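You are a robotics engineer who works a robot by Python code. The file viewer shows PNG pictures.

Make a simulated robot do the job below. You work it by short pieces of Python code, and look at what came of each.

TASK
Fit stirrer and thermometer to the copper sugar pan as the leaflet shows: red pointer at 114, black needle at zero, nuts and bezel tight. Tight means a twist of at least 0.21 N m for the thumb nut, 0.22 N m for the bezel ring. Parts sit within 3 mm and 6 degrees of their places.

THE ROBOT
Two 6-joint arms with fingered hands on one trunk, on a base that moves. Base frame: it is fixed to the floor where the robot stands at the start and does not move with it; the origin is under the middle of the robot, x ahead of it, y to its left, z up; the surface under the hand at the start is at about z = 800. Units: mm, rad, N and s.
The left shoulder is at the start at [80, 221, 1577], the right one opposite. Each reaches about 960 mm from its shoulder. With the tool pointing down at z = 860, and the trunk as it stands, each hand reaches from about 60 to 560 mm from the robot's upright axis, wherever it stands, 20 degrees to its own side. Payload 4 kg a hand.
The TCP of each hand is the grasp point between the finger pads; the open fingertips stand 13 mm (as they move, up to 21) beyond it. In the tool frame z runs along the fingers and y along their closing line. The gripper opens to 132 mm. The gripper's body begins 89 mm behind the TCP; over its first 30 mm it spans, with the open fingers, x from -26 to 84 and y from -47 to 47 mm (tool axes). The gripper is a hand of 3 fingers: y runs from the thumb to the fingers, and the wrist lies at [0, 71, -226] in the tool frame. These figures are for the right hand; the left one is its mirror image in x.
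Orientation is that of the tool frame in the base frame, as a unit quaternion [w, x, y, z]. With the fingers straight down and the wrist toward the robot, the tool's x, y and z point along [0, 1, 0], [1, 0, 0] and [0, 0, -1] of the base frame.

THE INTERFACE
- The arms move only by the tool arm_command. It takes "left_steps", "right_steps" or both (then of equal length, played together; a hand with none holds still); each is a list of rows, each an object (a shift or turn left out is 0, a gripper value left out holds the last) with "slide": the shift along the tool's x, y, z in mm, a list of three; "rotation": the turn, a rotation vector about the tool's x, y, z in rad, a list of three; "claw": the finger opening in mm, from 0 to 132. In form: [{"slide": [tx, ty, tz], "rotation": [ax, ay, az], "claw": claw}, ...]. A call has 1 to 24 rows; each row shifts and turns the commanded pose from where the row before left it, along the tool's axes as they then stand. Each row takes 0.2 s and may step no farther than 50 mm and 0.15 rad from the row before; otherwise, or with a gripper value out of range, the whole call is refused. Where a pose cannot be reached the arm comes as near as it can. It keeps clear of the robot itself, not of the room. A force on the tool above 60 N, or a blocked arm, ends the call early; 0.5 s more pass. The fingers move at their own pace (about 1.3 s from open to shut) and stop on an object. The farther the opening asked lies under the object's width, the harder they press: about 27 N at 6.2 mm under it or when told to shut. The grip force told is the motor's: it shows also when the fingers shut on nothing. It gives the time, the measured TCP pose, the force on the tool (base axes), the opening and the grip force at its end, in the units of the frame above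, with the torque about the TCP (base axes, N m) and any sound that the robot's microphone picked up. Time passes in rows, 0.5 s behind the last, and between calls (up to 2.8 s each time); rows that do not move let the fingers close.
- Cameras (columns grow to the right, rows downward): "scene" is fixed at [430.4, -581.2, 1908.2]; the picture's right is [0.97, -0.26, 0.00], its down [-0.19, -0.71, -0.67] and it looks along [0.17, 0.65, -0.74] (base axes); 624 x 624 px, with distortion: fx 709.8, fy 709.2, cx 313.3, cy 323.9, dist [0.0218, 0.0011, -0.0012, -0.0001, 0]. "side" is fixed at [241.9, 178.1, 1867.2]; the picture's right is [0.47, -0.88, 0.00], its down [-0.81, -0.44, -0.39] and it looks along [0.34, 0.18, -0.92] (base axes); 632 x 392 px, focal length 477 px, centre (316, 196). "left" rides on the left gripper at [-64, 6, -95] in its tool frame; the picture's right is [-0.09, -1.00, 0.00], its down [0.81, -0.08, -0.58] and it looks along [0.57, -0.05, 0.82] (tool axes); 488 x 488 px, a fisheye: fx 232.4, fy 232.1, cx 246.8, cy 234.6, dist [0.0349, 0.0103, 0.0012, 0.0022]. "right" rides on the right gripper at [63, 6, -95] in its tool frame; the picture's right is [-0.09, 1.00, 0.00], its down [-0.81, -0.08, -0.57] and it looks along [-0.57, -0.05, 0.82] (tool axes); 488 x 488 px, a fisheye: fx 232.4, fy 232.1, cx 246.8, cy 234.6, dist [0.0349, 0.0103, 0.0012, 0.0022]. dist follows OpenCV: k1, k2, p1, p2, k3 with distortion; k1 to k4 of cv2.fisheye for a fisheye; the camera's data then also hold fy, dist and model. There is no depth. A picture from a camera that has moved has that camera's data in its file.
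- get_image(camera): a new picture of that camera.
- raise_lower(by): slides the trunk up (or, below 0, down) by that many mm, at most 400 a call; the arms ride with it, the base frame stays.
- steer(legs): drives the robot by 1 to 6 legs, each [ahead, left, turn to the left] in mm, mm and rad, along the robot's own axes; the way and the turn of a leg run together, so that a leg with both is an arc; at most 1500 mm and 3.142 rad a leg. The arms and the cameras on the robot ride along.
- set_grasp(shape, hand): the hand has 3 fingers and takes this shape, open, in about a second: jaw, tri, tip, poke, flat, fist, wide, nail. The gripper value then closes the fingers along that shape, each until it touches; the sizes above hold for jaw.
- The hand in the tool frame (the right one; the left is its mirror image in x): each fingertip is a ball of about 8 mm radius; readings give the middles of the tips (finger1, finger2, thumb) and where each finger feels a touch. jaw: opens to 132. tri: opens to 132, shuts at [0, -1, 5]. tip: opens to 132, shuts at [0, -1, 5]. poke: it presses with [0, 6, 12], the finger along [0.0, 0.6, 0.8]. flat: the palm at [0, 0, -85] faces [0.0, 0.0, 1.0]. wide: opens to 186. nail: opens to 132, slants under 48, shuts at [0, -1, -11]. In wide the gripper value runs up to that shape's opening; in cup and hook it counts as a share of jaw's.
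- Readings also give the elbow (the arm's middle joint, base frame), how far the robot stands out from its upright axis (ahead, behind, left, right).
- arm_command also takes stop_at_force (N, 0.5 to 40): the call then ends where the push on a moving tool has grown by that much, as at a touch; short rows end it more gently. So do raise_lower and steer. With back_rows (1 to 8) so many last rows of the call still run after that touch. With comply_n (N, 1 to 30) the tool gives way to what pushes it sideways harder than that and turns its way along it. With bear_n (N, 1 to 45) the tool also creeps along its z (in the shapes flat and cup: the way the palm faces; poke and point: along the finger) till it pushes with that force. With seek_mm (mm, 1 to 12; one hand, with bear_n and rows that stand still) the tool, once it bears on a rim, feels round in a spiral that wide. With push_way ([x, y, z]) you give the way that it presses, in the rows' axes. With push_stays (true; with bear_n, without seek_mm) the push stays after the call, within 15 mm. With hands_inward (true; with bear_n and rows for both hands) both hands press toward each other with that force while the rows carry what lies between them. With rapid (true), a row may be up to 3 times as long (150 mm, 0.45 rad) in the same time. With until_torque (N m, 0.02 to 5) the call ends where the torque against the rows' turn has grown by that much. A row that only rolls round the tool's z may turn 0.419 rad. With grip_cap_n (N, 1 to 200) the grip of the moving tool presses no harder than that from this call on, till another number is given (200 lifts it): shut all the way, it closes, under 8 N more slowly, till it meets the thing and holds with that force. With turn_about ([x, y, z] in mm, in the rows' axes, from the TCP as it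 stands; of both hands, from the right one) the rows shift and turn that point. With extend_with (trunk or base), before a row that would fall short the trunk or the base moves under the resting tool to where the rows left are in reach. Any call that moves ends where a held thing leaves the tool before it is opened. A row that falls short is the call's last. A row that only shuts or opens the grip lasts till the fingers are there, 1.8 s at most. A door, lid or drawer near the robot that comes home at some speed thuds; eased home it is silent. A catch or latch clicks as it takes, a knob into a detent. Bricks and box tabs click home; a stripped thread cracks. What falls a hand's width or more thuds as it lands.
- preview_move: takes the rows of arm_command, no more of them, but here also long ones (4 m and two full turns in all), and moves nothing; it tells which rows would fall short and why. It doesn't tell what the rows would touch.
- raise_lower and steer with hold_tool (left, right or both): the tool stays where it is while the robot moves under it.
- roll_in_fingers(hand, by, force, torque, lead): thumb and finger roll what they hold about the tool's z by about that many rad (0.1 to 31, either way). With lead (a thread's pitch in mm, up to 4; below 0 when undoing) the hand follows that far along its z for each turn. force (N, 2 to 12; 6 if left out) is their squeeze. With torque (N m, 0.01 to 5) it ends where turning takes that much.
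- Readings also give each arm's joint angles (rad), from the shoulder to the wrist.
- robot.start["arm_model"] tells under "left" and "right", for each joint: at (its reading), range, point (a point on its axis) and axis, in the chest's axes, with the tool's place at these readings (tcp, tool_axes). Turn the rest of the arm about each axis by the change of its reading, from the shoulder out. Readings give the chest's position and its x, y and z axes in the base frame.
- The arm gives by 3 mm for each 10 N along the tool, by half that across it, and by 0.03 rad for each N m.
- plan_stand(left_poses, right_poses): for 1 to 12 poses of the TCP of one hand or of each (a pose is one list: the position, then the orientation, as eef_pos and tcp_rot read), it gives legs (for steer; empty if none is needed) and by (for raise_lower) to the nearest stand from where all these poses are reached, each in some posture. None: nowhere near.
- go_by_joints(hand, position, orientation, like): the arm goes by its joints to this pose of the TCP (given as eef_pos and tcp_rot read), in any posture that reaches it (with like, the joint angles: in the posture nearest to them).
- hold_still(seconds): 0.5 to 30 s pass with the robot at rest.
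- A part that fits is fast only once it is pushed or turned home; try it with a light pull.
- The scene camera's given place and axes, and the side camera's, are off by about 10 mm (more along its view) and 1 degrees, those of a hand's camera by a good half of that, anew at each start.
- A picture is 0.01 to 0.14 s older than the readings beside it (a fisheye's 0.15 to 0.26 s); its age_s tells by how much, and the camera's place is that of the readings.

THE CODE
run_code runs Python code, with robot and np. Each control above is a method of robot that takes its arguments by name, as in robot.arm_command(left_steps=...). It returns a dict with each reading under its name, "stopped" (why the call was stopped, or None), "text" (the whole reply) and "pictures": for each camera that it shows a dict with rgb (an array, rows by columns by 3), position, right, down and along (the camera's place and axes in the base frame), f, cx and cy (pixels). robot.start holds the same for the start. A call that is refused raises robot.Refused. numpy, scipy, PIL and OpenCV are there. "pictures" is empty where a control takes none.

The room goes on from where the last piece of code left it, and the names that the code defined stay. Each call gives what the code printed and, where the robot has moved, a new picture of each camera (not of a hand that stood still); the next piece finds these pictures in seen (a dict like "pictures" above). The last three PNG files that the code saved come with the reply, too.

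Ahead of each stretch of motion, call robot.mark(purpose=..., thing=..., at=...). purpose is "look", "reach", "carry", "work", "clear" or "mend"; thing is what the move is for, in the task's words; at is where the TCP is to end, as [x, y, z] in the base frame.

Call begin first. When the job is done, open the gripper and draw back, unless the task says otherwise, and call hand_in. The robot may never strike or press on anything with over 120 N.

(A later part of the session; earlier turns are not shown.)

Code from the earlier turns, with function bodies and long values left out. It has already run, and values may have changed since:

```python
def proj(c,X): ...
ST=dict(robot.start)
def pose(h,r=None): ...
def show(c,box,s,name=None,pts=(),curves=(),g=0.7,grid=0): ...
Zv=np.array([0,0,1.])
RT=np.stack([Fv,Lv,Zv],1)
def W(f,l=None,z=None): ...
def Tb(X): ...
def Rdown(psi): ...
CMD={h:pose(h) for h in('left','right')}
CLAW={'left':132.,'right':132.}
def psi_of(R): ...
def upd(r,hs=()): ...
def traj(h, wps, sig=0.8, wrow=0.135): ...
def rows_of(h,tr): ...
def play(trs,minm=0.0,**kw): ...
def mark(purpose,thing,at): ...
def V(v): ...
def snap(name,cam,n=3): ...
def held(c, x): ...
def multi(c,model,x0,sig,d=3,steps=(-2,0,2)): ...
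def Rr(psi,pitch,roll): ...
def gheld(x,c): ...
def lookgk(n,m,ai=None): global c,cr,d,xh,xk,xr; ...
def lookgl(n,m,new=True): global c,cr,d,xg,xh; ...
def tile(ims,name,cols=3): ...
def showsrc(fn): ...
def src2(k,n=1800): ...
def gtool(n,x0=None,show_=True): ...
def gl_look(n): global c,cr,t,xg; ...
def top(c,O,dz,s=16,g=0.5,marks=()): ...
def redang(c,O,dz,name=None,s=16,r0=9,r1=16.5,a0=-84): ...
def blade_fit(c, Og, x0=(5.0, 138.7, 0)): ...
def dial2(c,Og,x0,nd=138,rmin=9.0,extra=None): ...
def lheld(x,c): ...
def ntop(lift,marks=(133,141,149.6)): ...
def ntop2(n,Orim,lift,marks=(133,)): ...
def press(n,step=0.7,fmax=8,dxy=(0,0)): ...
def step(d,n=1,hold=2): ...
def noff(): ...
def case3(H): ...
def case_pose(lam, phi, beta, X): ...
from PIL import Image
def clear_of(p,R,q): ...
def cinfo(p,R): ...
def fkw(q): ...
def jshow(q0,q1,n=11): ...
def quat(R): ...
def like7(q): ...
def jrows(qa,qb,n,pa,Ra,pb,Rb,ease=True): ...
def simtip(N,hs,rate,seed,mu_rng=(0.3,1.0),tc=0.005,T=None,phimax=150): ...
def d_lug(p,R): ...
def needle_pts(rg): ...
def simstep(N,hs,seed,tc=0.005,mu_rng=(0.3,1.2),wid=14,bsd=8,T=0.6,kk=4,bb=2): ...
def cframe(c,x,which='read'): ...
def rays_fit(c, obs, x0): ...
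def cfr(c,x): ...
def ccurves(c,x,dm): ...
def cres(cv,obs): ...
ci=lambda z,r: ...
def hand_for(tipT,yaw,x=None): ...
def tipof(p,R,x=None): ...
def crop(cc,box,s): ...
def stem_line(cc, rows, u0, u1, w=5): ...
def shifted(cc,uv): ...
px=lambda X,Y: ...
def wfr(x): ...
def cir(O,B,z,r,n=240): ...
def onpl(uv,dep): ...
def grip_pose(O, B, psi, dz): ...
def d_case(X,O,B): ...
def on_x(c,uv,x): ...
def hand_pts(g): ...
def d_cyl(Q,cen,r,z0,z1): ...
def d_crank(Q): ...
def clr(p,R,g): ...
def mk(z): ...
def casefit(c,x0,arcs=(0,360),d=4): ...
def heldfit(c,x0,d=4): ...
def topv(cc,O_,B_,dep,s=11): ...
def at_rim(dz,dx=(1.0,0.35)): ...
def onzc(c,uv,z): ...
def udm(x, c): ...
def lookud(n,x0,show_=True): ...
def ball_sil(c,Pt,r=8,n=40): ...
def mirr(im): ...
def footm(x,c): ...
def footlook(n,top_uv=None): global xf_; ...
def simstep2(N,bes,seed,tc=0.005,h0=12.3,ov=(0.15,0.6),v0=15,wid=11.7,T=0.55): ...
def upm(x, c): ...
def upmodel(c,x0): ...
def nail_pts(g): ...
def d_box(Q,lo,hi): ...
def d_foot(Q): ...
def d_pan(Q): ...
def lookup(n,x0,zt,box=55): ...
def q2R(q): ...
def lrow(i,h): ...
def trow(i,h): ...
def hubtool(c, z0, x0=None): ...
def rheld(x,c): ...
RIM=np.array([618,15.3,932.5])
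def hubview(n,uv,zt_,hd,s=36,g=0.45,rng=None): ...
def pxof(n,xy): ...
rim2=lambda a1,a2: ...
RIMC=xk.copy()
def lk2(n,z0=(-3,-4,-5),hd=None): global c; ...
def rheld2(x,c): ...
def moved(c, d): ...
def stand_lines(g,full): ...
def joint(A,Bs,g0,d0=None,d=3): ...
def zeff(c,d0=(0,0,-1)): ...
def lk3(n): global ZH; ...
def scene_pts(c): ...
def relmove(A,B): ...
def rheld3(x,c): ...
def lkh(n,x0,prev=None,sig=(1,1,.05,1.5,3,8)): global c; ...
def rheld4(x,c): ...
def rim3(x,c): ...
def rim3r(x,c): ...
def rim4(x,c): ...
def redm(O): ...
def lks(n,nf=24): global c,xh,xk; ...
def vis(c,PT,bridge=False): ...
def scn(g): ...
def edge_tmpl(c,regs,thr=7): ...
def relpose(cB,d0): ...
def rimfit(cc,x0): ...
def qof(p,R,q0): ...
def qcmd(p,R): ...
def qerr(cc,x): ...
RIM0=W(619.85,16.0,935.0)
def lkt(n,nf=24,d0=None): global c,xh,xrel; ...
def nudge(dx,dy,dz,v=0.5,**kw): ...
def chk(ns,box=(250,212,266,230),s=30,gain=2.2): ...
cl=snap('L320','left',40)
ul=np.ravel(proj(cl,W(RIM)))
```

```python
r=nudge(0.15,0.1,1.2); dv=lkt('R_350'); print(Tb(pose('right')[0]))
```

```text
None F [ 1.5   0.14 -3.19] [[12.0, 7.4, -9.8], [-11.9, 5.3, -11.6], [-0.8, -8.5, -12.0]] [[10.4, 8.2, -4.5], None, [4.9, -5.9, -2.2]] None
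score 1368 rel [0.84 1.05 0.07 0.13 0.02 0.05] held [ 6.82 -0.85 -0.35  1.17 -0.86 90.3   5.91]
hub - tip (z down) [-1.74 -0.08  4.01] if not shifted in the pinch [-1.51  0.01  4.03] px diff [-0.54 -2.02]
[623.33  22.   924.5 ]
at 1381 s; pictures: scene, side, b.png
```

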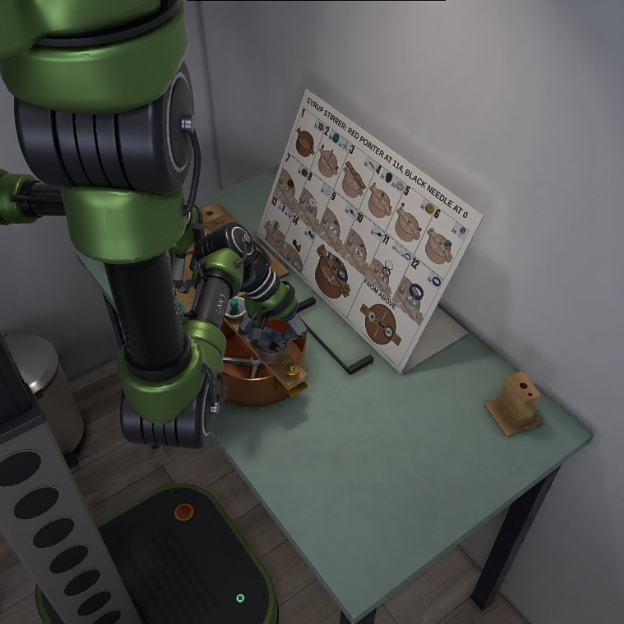

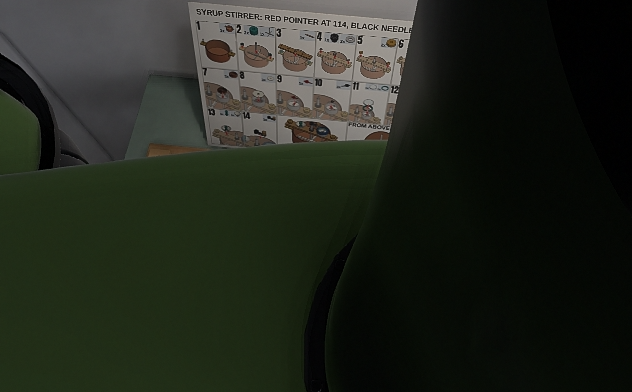

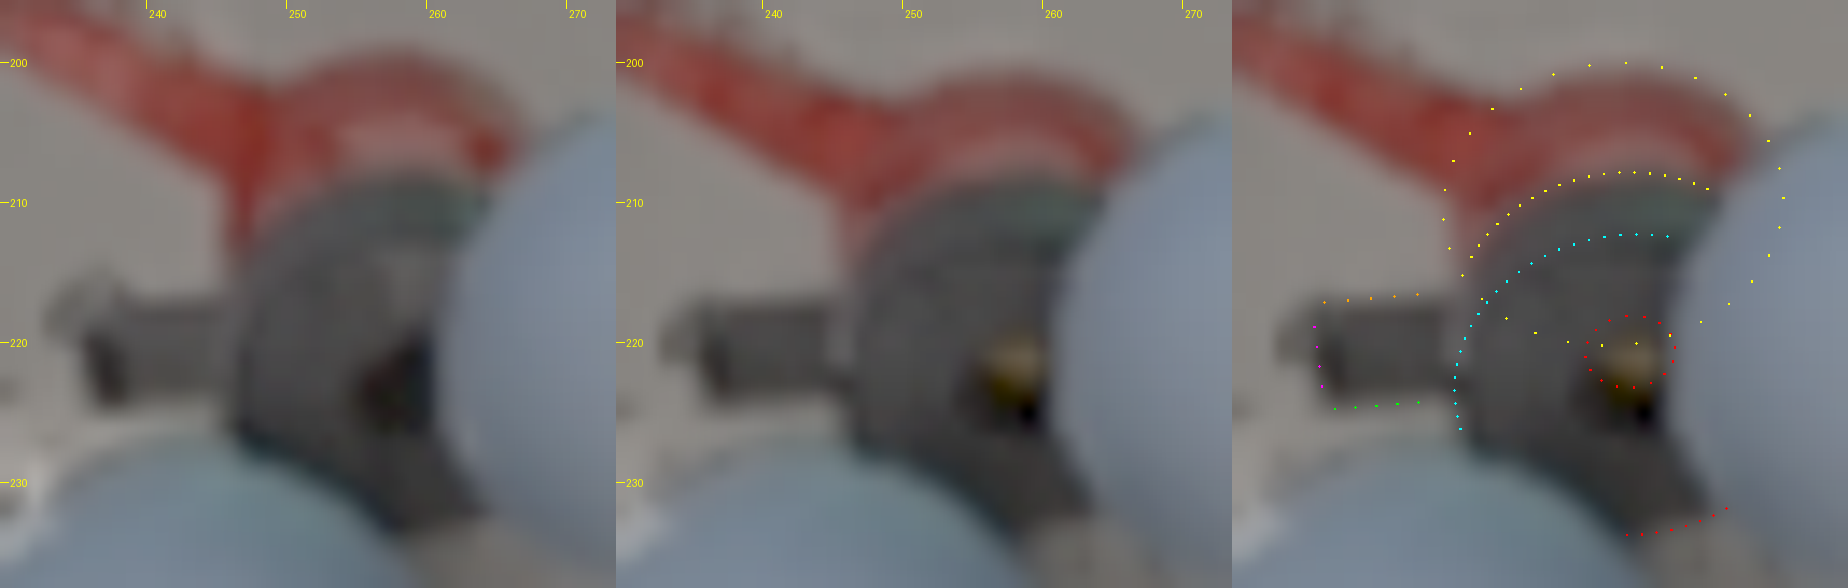

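```python
for k in range(N_:=0,0): pass
c4=V('R_344'); x4,_,_=relpose(c4,(1.5,.1,-.3)); O4=moved(c4,x4)([(RIM0[None],Zv[None])])[0][0][0]
for n,O_ in[('R_344',O4),('R_332',W(RIMC))]:
    cc=V(n); xd,cost,mask=dial2(cc,O_+Zv*2.1,[0,0,17.6,0],nd=134); print(n,xd.round(2),round(cost,2))
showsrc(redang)
for nm in['RD','k8']: print(nm,globals()[nm])
a=top(c4,O4,15.5,s=15,g=0.6,marks=(134,)); b=top(V('R_332'),W(RIMC),15.5,s=15,g=0.6,marks=(134,-84)); tile([a,b],'a.png',2)
```

```text
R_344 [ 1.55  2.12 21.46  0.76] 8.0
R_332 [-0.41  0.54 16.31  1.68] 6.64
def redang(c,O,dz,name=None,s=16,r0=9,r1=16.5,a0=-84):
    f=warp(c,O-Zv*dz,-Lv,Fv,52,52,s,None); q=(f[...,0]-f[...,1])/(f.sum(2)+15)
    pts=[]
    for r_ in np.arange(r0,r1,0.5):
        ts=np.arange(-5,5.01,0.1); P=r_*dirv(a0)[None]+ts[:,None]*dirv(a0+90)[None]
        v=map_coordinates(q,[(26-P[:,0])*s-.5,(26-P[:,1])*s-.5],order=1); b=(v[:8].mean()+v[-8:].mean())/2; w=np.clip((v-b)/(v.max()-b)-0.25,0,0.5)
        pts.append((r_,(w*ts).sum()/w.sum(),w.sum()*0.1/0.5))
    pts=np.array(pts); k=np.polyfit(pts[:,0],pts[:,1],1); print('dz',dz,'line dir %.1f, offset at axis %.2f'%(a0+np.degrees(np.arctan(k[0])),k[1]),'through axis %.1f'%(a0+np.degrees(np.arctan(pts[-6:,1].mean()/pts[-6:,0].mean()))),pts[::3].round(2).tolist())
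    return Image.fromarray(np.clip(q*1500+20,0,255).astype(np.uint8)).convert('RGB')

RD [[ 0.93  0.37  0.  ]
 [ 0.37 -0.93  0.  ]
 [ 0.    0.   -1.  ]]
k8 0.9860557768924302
at 1381 s; pictures: a.png
```

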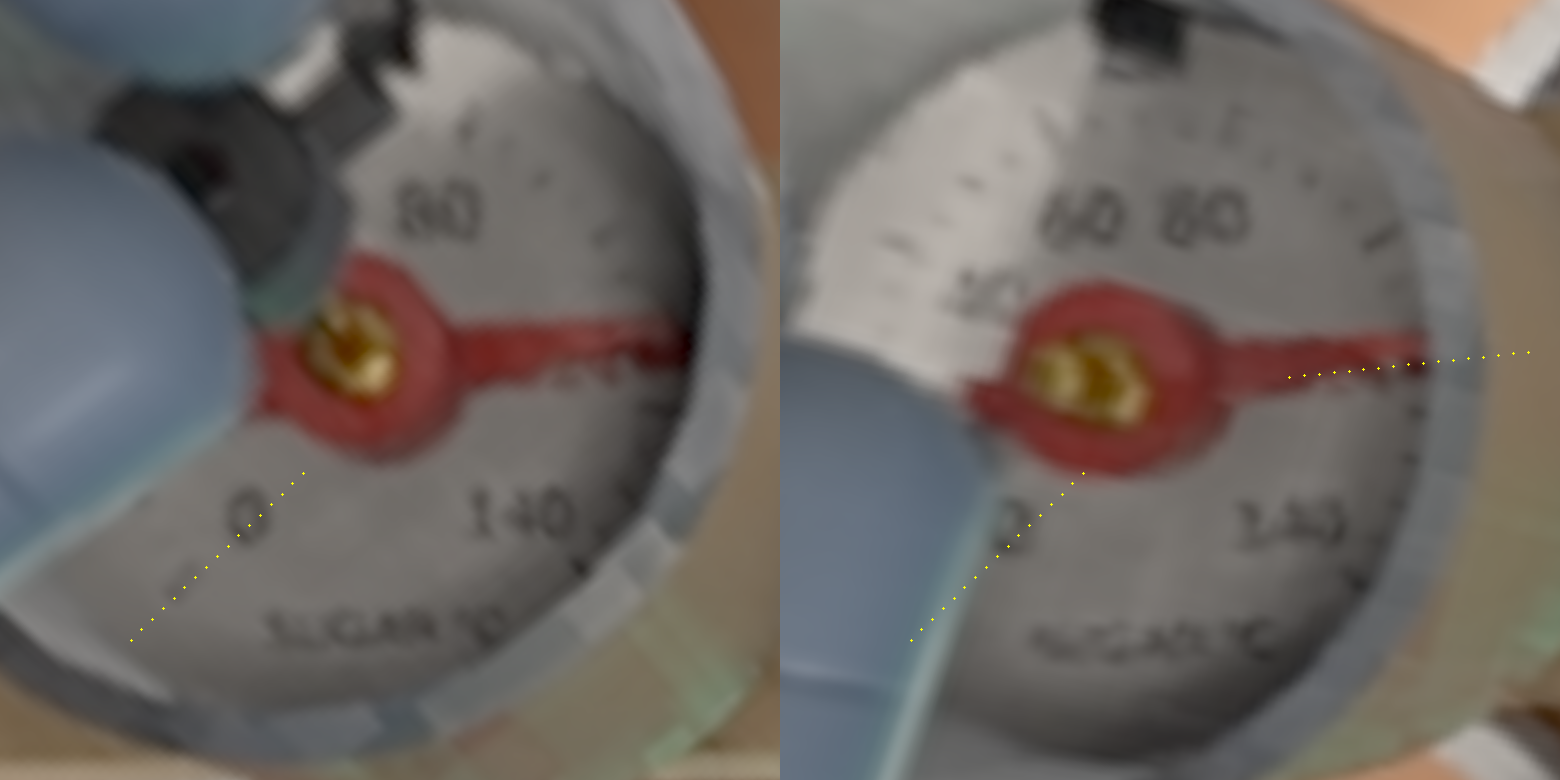

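```python
p,R=CMD['right']; hb=np.array([6.8,-0.8,-2.5]); L=Rdown(133.5); H0=p+R@hb
Ra=Rr(135.0,-1.5,-4.5); Rb=Rr(135.0,-5,-6)
H1=H0+L[:,0]*0.3+Zv*0.5
t=traj('right',[(H1-Ra@hb,Ra,0.4,0),(H1-Rb@hb,Rb,0.4,0)],0.4,0.02)
print(len(t),float(d_crank((t[-1][0]+nail_pts(8)@Rb.T)@RT).min()))
mark('mend','black needle',t[-1][0])
r=upd(robot.arm_command(right_steps=rows_of('right',t)+[{},{}])); CMD['right']=(t[-1][0],t[-1][1])
print(r['stopped'],'F',(np.array(r.get('right_mean force'))@L).round(2),ST['right_fingertips'],r.get('right_touch'),r.get('heard'))
dv=lkt('R_351'); print(Tb(pose('right')[0]))
```

```text
6 18.483772558521643
None F [-0.07  0.4  -1.07] [[12.0, 7.4, -9.8], [-11.9, 5.3, -11.6], [-0.8, -8.5, -12.0]] [[10.3, 3.9, -3.6], None, [4.8, -6.5, -2.6]] None
score 1277 rel [ 0.89  0.47 -0.29  0.1  -0.36 -0.4 ] held [ 6.91 -0.82 -0.35  4.42  3.17 90.52  5.93]
hub - tip (z down) [-1.02 -0.26  3.9 ] if not shifted in the pinch [-0.88 -0.2   3.9 ] px diff [-1.56 -3.19]
[623.81  21.59 926.8 ]
at 1383 s; pictures: scene, right, side, b.png
```

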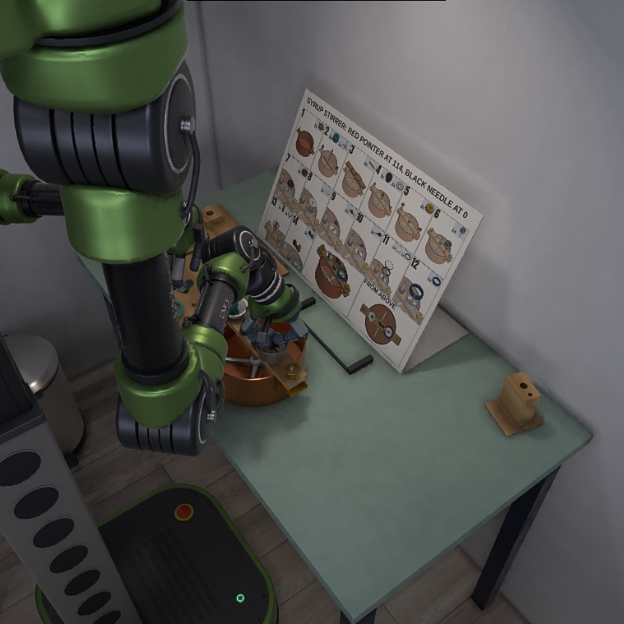

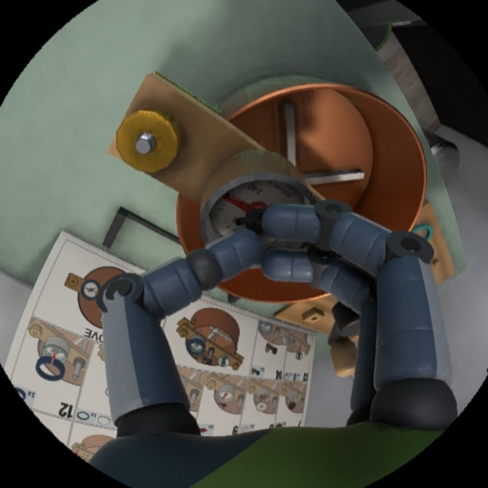

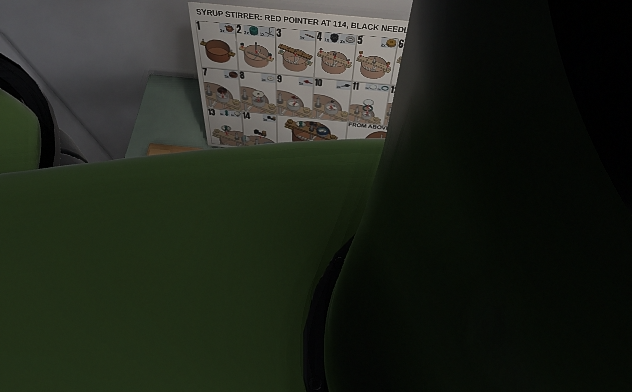

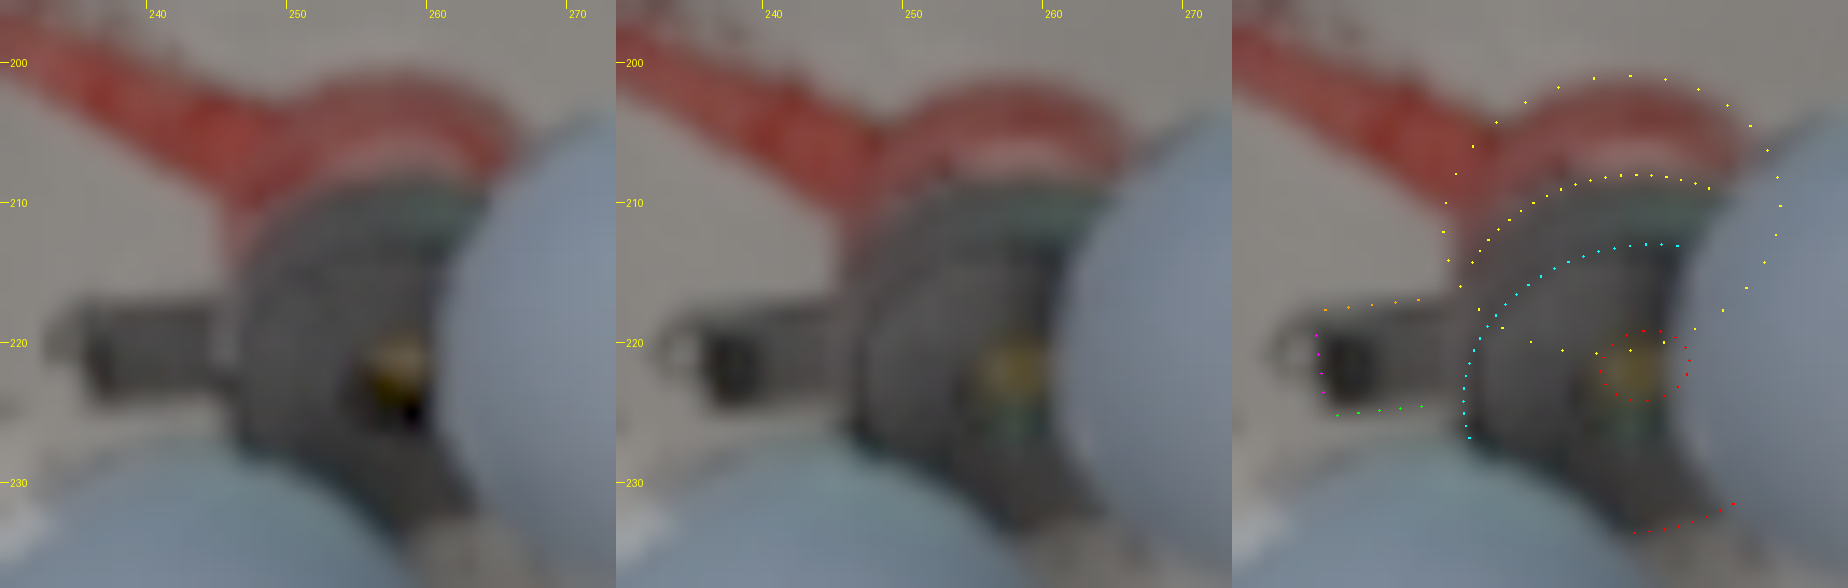

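```python
mark('work','black needle',CMD['right'][0]-Zv*1.2)
r=nudge(0.0,0.0,1.2); dv=lkt('R_352'); print(Tb(pose('right')[0]))
```

```text
extra {'heard': 'snap'}
None F [-1.14  0.58 -1.88] [[12.0, 7.4, -9.8], [-11.9, 5.3, -11.6], [-0.8, -8.5, -12.0]] [[10.6, 5.7, -3.3], None, [4.4, -6.0, -2.3]] snap
score 1277 rel [ 0.73  0.46  0.22 -0.05 -0.32 -0.49] held [ 6.96 -0.8  -0.35  4.08  1.92 90.05  5.91]
hub - tip (z down) [-0.85 -0.12  4.56] if not shifted in the pinch [-0.76 -0.08  4.57] px diff [-1.48 -4.37]
[624.4   20.38 925.6 ]
at 1385 s; pictures: scene, side, b.png
```

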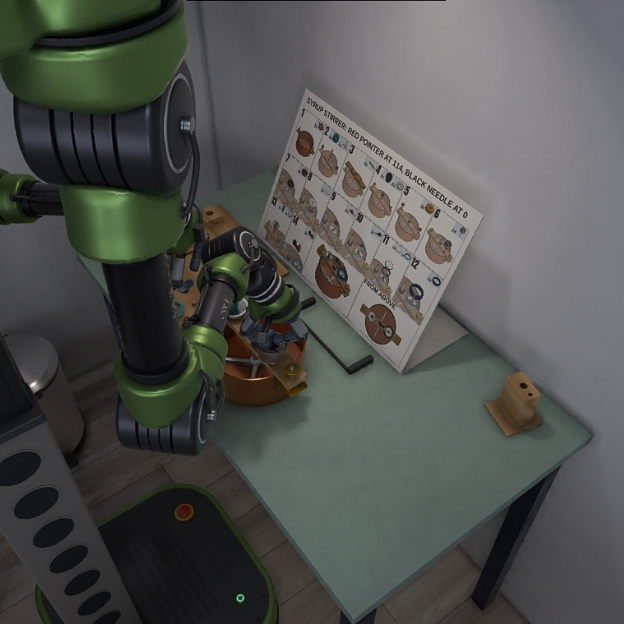

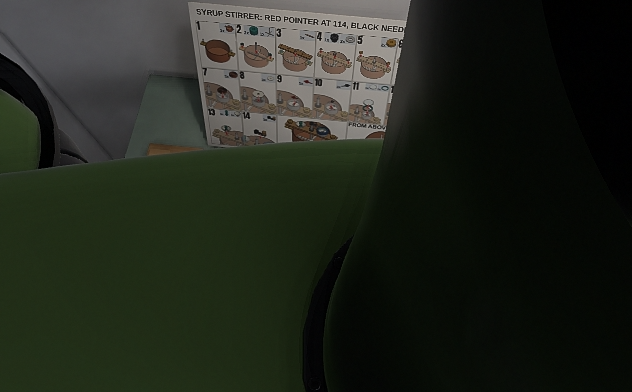

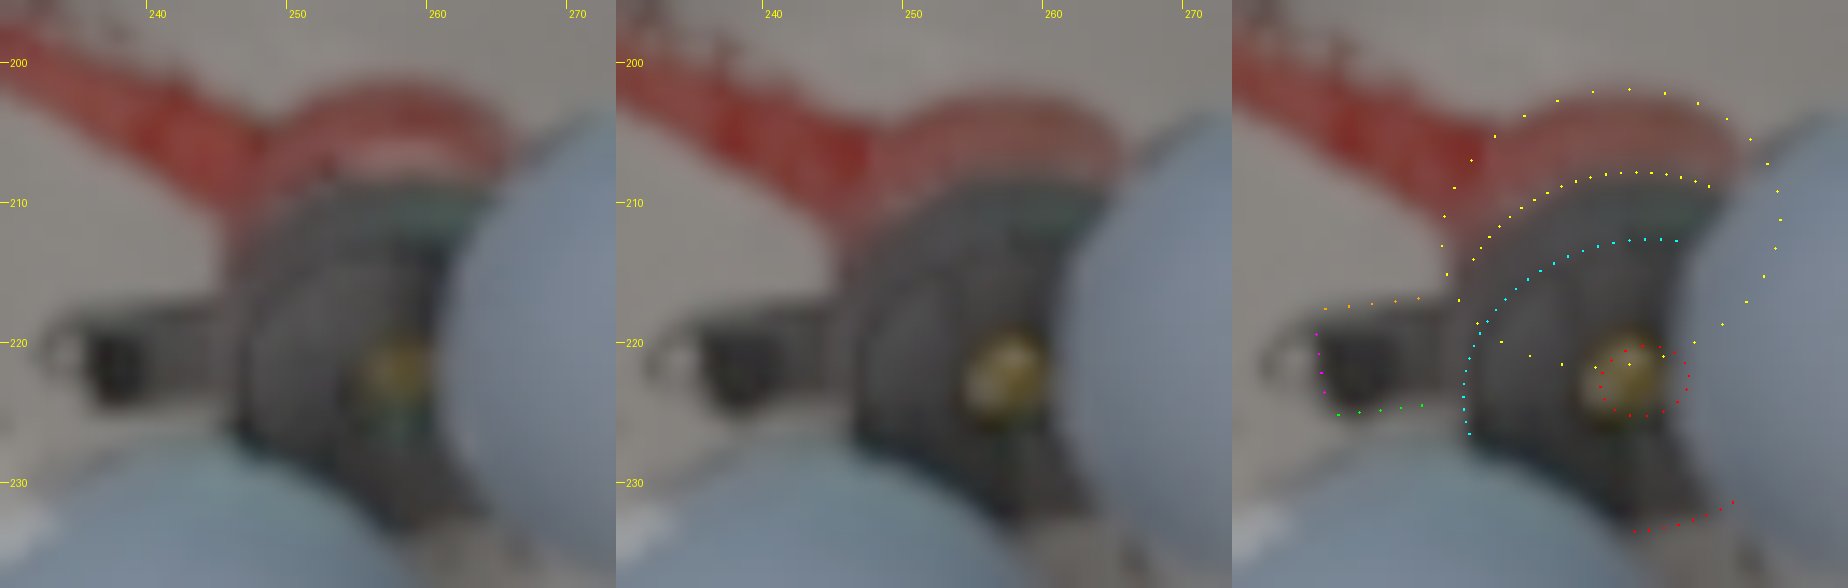

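```python
p,R=CMD['right']; pv=W(628,12,962); Rv=Rr(160,0,0)
mark('clear','black needle',pv)
r=upd(robot.arm_command(right_steps=[{'claw':4},{'claw':7,'slide':[float(v) for v in R.T@(Zv*0.8)]}])); CLAW['right']=7; CMD['right']=(p+Zv*0.8,R); print(ST['right_fingertips'],r.get('right_touch'),r['right_wrist_force'],r.get('heard'))
t=traj('right',[(p+Zv*12,R,4,7),(pv,Rv,10,34)],0.6); print(min(float(d_crank((e[0]+nail_pts(e[2])@e[1].T)@RT).min()) for e in t))
r=play({'right':t}); print(ST['right_fingertips'],r.get('right_touch'),r.get('heard'))
c=snap('R_353','right',32); cl=snap('L321','left',32)
m_=rim2([(-205,-185),(-50,15)],[(-175,-45)]); s,xk,sd,cv=multi(c,m_,[619.3,15.7,933.5],[2,2,2],d=3); print(xk.round(2),sd.round(2))
uv=np.ravel(proj(c,W(xk))); show(c,(uv[0]-56,uv[1]-50,uv[0]+56,uv[1]+48),11,'a.png',g=0.6,curves=cv[0],grid=10)
tile([top(c,W(xk),15.5,s=15,g=0.6,marks=(136,)),top(c,W(xk),8.3,s=15,g=0.6,marks=(136,-44))],'b.png',2)
```

```text
[[11.7, 12.1, -9.8], [-11.3, 10.2, -11.8], [0.8, -11.7, -11.6]] [[13.1, 22.9, -5.2], None, None] [0.5, -0.4, 0.0] None
18.604777382705073
right T [627.9  12.8 959.7] psi 160.1 tilt 0.3 d_cmd [-0.1  0.8 -2.3] 0.3 deg F [ 0.1 -0.7  0.4] Tq [-0.01  0.    0.02] gap 33.7 grip 0.0
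[[11.6, 25.0, -11.3], [-11.5, 25.5, -10.9], [0.2, -25.6, -12.4]] None None
[619.39  16.6  934.06] [0.08 0.13 0.36]
at 1388 s; pictures: scene, right, side, a.png, b.png
```

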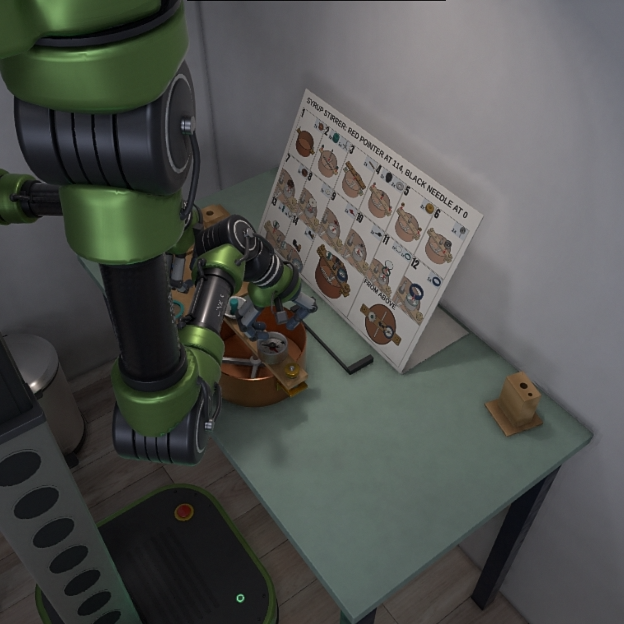

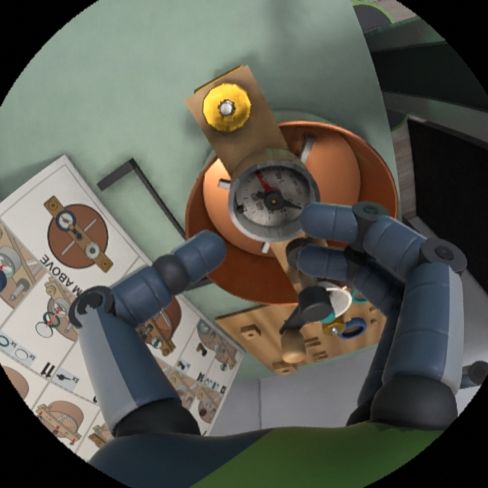

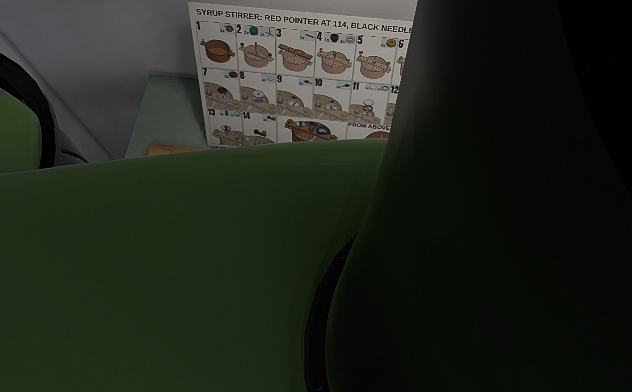

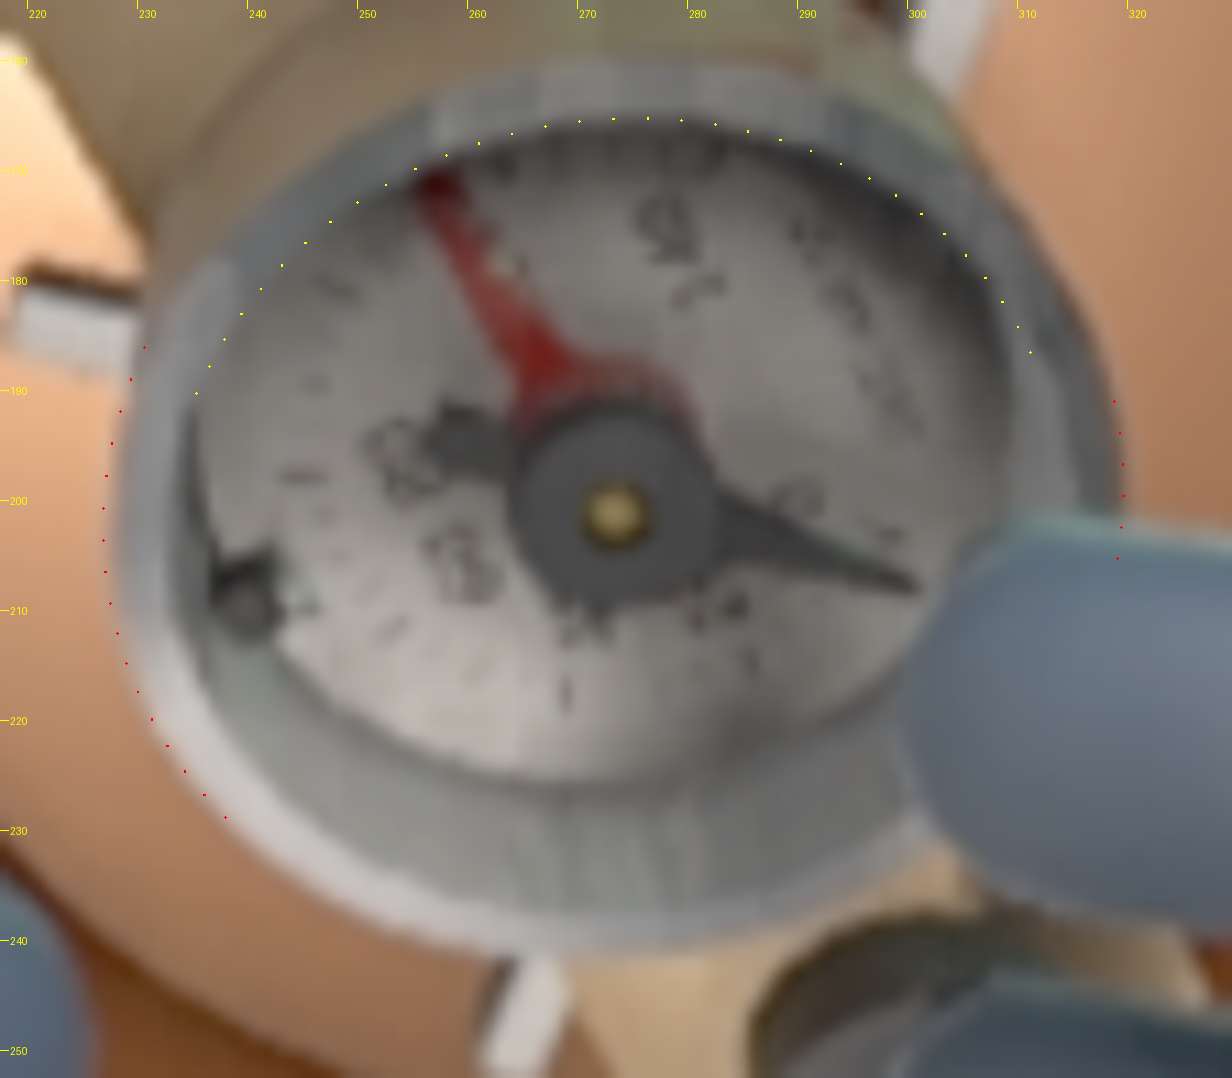

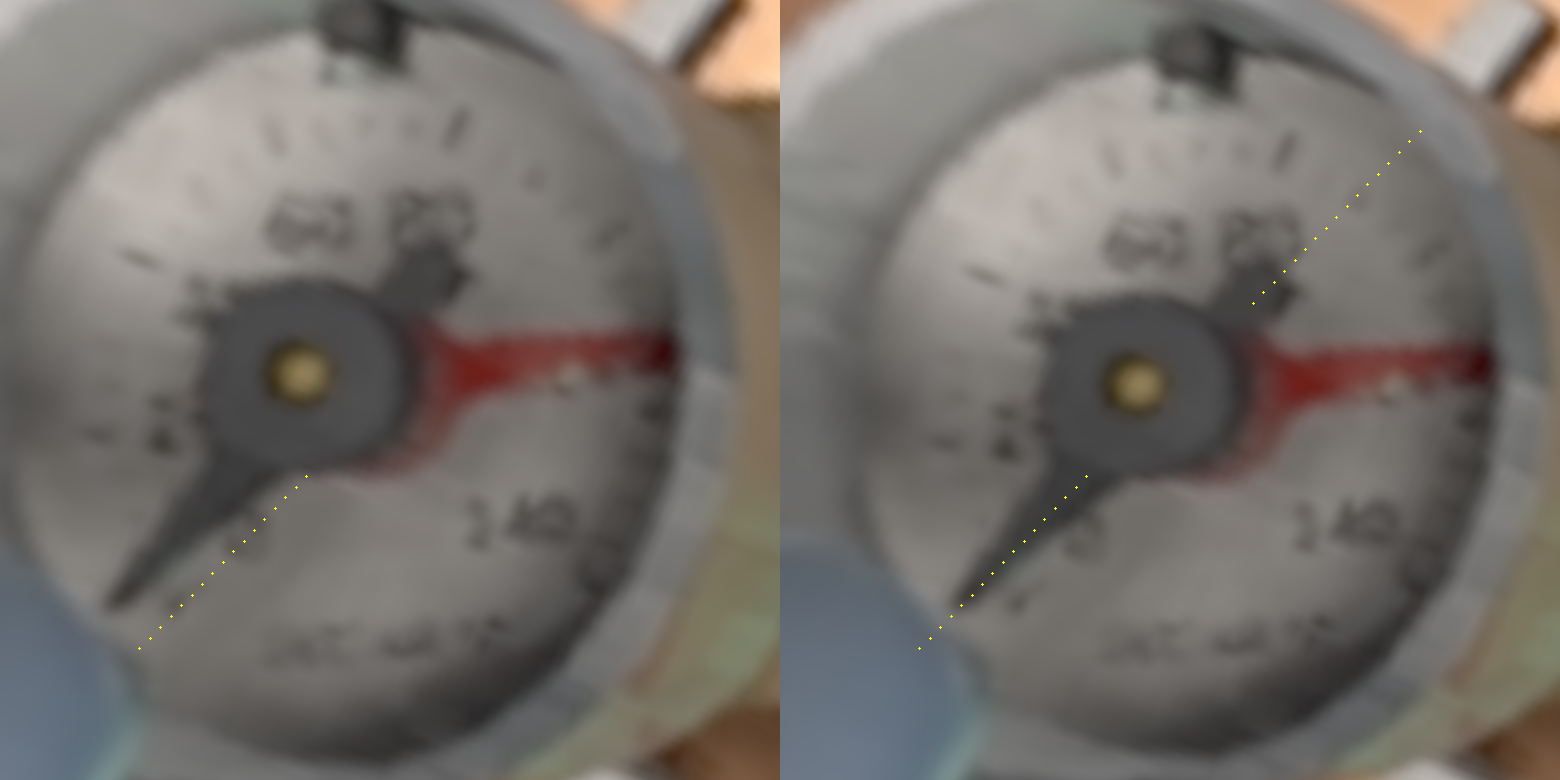

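```python
Og=W(xk)+Zv*2.1
xd,cost,mask=dial2(c,Og,[0,0,17.6,1.5],nd=136); print('dial',xd.round(2),round(cost,2))
xb,sd,cv=blade_fit(c,Og,(6.7,136,0)); print('blade',xb.round(2),sd.round(2))
_=redang(c,W(xk),12.4)
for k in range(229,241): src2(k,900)
```

```text
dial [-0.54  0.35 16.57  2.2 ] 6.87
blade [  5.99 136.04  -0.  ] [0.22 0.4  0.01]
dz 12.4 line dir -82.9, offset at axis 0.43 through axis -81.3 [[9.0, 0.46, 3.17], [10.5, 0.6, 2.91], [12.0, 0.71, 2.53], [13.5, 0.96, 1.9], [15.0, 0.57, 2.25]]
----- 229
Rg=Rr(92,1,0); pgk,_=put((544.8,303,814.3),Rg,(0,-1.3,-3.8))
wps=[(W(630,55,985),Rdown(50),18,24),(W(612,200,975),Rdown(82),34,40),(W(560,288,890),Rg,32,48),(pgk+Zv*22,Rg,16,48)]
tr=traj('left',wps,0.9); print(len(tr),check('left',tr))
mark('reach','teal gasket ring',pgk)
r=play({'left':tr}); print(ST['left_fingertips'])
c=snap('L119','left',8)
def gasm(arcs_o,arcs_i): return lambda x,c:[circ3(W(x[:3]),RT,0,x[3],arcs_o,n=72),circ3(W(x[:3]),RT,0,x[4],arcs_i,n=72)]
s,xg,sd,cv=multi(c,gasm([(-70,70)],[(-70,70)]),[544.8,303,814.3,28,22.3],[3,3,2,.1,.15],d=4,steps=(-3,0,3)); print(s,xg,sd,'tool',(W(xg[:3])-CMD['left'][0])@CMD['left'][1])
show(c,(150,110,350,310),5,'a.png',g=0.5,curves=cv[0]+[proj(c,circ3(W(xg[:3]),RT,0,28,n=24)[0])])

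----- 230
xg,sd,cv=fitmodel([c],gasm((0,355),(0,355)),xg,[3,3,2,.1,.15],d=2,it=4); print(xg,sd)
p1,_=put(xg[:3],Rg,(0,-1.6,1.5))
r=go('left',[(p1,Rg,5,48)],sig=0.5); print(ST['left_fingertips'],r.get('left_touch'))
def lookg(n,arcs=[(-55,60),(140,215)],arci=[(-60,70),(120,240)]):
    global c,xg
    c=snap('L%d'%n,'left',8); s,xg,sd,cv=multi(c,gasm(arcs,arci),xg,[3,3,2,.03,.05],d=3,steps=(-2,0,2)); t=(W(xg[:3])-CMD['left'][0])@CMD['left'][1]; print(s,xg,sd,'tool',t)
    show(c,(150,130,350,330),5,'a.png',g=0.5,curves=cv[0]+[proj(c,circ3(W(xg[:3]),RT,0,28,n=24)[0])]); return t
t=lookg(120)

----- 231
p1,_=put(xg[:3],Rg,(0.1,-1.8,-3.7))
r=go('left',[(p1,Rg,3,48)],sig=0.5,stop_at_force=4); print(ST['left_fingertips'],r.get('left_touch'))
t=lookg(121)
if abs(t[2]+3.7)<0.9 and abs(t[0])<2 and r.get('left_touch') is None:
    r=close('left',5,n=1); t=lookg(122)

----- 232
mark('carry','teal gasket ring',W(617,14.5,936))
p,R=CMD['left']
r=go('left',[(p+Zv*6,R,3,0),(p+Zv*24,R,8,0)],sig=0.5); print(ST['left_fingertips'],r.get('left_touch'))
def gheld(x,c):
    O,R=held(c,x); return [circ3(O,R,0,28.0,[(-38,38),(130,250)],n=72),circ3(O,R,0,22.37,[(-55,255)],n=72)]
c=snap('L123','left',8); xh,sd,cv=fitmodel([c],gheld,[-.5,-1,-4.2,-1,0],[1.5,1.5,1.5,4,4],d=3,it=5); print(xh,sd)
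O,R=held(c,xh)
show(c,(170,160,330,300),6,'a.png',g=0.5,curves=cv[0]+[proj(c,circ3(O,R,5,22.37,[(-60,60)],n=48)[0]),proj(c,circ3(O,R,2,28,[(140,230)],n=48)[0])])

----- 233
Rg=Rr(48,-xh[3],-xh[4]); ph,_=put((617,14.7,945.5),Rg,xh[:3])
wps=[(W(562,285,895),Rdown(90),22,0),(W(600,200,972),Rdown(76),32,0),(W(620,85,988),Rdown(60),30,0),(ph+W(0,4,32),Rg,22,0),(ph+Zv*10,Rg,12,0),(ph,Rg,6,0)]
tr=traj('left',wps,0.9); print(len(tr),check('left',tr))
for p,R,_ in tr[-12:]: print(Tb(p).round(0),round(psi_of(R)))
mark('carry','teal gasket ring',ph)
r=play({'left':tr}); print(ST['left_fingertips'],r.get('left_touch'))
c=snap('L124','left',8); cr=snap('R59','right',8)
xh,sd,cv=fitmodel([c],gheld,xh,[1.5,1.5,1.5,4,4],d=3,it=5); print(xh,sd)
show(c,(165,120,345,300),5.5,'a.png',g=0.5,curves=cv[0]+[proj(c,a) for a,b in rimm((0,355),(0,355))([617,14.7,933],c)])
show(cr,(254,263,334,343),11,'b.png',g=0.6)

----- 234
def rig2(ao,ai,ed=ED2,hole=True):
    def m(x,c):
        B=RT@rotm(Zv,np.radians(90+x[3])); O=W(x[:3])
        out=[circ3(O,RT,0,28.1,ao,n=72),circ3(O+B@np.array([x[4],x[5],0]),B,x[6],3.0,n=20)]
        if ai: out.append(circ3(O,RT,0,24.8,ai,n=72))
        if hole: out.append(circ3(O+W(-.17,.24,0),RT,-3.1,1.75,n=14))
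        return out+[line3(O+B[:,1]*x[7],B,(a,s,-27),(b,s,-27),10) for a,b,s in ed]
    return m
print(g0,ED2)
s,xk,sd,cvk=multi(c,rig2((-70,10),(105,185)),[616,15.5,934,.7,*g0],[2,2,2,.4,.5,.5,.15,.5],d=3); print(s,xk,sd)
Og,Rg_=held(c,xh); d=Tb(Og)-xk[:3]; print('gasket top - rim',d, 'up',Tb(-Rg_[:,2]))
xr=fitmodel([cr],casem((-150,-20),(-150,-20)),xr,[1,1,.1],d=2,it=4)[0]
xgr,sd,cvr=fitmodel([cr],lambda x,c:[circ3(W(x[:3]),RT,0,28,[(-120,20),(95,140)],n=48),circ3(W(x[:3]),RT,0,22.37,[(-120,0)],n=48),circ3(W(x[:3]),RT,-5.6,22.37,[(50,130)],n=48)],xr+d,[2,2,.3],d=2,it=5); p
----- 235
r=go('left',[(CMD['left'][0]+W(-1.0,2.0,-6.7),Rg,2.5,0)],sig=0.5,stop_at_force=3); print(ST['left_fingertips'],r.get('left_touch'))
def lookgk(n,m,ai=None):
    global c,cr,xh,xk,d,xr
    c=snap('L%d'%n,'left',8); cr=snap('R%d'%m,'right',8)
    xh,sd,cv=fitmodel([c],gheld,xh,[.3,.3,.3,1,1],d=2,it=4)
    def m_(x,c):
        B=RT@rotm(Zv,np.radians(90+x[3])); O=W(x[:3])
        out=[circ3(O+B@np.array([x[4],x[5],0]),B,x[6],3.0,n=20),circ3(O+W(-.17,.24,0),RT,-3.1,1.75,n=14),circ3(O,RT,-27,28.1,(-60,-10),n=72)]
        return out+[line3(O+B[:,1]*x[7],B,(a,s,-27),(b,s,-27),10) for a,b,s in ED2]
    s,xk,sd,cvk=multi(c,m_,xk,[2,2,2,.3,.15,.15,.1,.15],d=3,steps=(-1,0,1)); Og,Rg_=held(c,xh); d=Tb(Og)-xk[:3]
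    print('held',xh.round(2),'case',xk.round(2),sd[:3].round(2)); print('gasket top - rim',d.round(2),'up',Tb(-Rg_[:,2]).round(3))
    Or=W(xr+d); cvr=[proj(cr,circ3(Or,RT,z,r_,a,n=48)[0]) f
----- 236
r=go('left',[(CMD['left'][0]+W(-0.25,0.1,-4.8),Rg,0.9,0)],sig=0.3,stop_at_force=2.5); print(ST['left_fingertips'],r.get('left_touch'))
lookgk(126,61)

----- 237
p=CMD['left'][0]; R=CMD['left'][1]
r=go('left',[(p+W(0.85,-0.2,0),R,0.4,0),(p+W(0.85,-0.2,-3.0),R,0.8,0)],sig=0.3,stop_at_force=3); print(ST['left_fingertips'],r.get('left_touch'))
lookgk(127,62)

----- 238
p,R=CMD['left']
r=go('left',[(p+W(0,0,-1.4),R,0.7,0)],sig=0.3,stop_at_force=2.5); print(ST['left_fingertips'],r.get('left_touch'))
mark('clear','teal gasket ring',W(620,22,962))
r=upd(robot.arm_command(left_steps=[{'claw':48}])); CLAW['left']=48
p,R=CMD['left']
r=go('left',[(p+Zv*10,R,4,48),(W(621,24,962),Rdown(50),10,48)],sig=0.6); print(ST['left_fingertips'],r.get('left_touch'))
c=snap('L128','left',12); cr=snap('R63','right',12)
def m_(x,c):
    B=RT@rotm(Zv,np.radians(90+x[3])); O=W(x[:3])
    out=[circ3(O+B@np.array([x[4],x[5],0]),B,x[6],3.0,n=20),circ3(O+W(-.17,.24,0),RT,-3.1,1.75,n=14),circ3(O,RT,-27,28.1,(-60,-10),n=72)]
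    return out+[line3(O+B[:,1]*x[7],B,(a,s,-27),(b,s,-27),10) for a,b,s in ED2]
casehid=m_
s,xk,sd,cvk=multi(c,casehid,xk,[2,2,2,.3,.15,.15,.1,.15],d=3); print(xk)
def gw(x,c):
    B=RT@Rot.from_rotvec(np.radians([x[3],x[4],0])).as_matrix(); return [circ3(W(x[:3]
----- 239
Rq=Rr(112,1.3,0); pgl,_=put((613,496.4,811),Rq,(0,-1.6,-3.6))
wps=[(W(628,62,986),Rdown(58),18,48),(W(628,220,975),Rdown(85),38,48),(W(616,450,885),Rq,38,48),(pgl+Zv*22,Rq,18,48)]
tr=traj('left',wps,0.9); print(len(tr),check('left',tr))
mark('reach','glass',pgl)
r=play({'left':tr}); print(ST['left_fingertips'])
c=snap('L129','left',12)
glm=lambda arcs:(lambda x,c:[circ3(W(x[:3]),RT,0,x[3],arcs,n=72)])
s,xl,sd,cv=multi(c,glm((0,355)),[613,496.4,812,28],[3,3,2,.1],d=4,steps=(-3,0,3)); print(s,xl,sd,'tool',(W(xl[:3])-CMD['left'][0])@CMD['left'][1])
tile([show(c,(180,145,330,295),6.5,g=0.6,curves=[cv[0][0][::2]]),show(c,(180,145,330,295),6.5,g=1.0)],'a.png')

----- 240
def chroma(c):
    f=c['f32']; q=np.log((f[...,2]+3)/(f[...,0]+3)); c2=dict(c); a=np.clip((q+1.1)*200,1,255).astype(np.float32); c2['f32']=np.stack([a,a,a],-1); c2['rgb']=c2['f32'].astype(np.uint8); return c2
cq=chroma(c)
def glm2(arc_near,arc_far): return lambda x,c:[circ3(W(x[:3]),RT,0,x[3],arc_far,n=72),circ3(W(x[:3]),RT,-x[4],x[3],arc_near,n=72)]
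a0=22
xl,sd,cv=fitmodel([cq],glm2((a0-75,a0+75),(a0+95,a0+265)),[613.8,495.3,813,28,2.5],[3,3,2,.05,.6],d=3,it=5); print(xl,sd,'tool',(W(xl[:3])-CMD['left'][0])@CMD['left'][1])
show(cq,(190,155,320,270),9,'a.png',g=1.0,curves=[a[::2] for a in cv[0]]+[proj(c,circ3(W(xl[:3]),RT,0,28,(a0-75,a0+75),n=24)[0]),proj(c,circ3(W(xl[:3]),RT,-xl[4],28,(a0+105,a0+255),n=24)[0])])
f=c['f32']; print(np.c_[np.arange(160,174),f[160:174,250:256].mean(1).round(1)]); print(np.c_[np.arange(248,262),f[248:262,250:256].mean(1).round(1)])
at 1388 s; pictures: none, as the robot has not moved
```

```python
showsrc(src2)
import linecache
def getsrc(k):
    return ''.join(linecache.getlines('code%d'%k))
hits=[k for k in range(1,680) if any(w in getsrc(k) for w in('GK2_AT=','GL2_AT=','GK_AT=','GL_AT=','BEZ_AT='))]; print(hits)
for nm in['GK_AT','GL_AT','GK2_AT','GL2_AT','BEZ_AT']:
    v=globals()[nm]; print(nm,Tb(v[0]).round(2),psi_of(v[1]))
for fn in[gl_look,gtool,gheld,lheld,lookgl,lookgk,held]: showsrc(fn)
```

```text
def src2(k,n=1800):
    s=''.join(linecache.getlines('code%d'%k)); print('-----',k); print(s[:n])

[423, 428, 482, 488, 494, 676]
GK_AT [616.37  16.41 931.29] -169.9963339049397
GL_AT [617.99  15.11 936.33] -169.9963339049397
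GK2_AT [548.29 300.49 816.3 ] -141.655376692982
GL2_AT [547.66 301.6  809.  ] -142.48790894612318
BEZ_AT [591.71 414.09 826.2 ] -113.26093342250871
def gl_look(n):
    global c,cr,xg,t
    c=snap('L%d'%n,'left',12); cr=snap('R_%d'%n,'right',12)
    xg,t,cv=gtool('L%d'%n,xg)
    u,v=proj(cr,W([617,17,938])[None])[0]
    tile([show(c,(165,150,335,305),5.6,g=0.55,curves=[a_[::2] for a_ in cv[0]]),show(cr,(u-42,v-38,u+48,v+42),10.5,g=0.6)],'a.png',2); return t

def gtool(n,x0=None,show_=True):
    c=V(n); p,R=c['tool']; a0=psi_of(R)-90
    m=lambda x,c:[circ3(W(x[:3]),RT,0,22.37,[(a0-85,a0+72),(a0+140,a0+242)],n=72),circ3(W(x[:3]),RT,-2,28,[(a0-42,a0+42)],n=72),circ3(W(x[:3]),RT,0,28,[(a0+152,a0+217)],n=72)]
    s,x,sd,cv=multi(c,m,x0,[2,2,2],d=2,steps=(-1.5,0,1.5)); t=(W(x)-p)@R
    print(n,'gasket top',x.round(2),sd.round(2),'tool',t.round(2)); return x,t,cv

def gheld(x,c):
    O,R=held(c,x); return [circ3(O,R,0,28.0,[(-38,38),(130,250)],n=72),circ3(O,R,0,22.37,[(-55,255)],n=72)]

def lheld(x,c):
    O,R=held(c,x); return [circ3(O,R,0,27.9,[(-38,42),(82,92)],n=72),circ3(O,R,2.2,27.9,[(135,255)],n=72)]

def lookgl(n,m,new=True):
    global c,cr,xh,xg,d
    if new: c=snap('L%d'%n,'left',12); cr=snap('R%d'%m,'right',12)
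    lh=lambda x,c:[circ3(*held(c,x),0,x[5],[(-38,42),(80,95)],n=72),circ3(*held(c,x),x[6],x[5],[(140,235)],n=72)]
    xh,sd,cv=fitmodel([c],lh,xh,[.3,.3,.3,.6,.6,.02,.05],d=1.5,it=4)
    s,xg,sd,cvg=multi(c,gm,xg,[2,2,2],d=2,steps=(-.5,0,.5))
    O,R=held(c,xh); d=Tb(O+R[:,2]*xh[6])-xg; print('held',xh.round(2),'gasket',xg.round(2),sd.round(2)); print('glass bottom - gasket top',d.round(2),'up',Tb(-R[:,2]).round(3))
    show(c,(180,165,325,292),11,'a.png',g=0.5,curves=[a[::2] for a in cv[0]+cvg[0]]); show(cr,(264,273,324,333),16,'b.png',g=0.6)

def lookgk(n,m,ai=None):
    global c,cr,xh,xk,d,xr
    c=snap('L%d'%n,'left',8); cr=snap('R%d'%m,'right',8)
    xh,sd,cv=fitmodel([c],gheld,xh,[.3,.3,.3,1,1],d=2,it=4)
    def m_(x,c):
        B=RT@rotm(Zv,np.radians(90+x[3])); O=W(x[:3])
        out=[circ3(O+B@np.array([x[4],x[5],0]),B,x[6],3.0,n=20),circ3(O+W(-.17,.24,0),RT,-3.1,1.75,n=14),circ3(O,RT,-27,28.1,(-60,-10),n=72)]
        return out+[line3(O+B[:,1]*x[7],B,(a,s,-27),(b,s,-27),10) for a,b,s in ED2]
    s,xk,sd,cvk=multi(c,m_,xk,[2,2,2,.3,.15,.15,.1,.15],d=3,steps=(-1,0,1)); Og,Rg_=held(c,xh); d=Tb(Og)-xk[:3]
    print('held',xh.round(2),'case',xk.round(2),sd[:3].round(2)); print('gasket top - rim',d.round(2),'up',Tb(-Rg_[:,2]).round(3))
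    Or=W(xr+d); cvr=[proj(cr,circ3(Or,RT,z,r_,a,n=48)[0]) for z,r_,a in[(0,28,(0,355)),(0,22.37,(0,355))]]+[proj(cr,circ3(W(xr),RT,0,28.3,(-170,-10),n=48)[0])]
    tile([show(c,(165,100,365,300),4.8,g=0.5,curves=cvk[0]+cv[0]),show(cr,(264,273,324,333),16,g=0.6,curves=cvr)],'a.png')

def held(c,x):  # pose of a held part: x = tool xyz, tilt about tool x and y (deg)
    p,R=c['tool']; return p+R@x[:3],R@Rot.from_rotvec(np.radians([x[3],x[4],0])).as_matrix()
at 1388 s; pictures: none, as the robot has not moved
```

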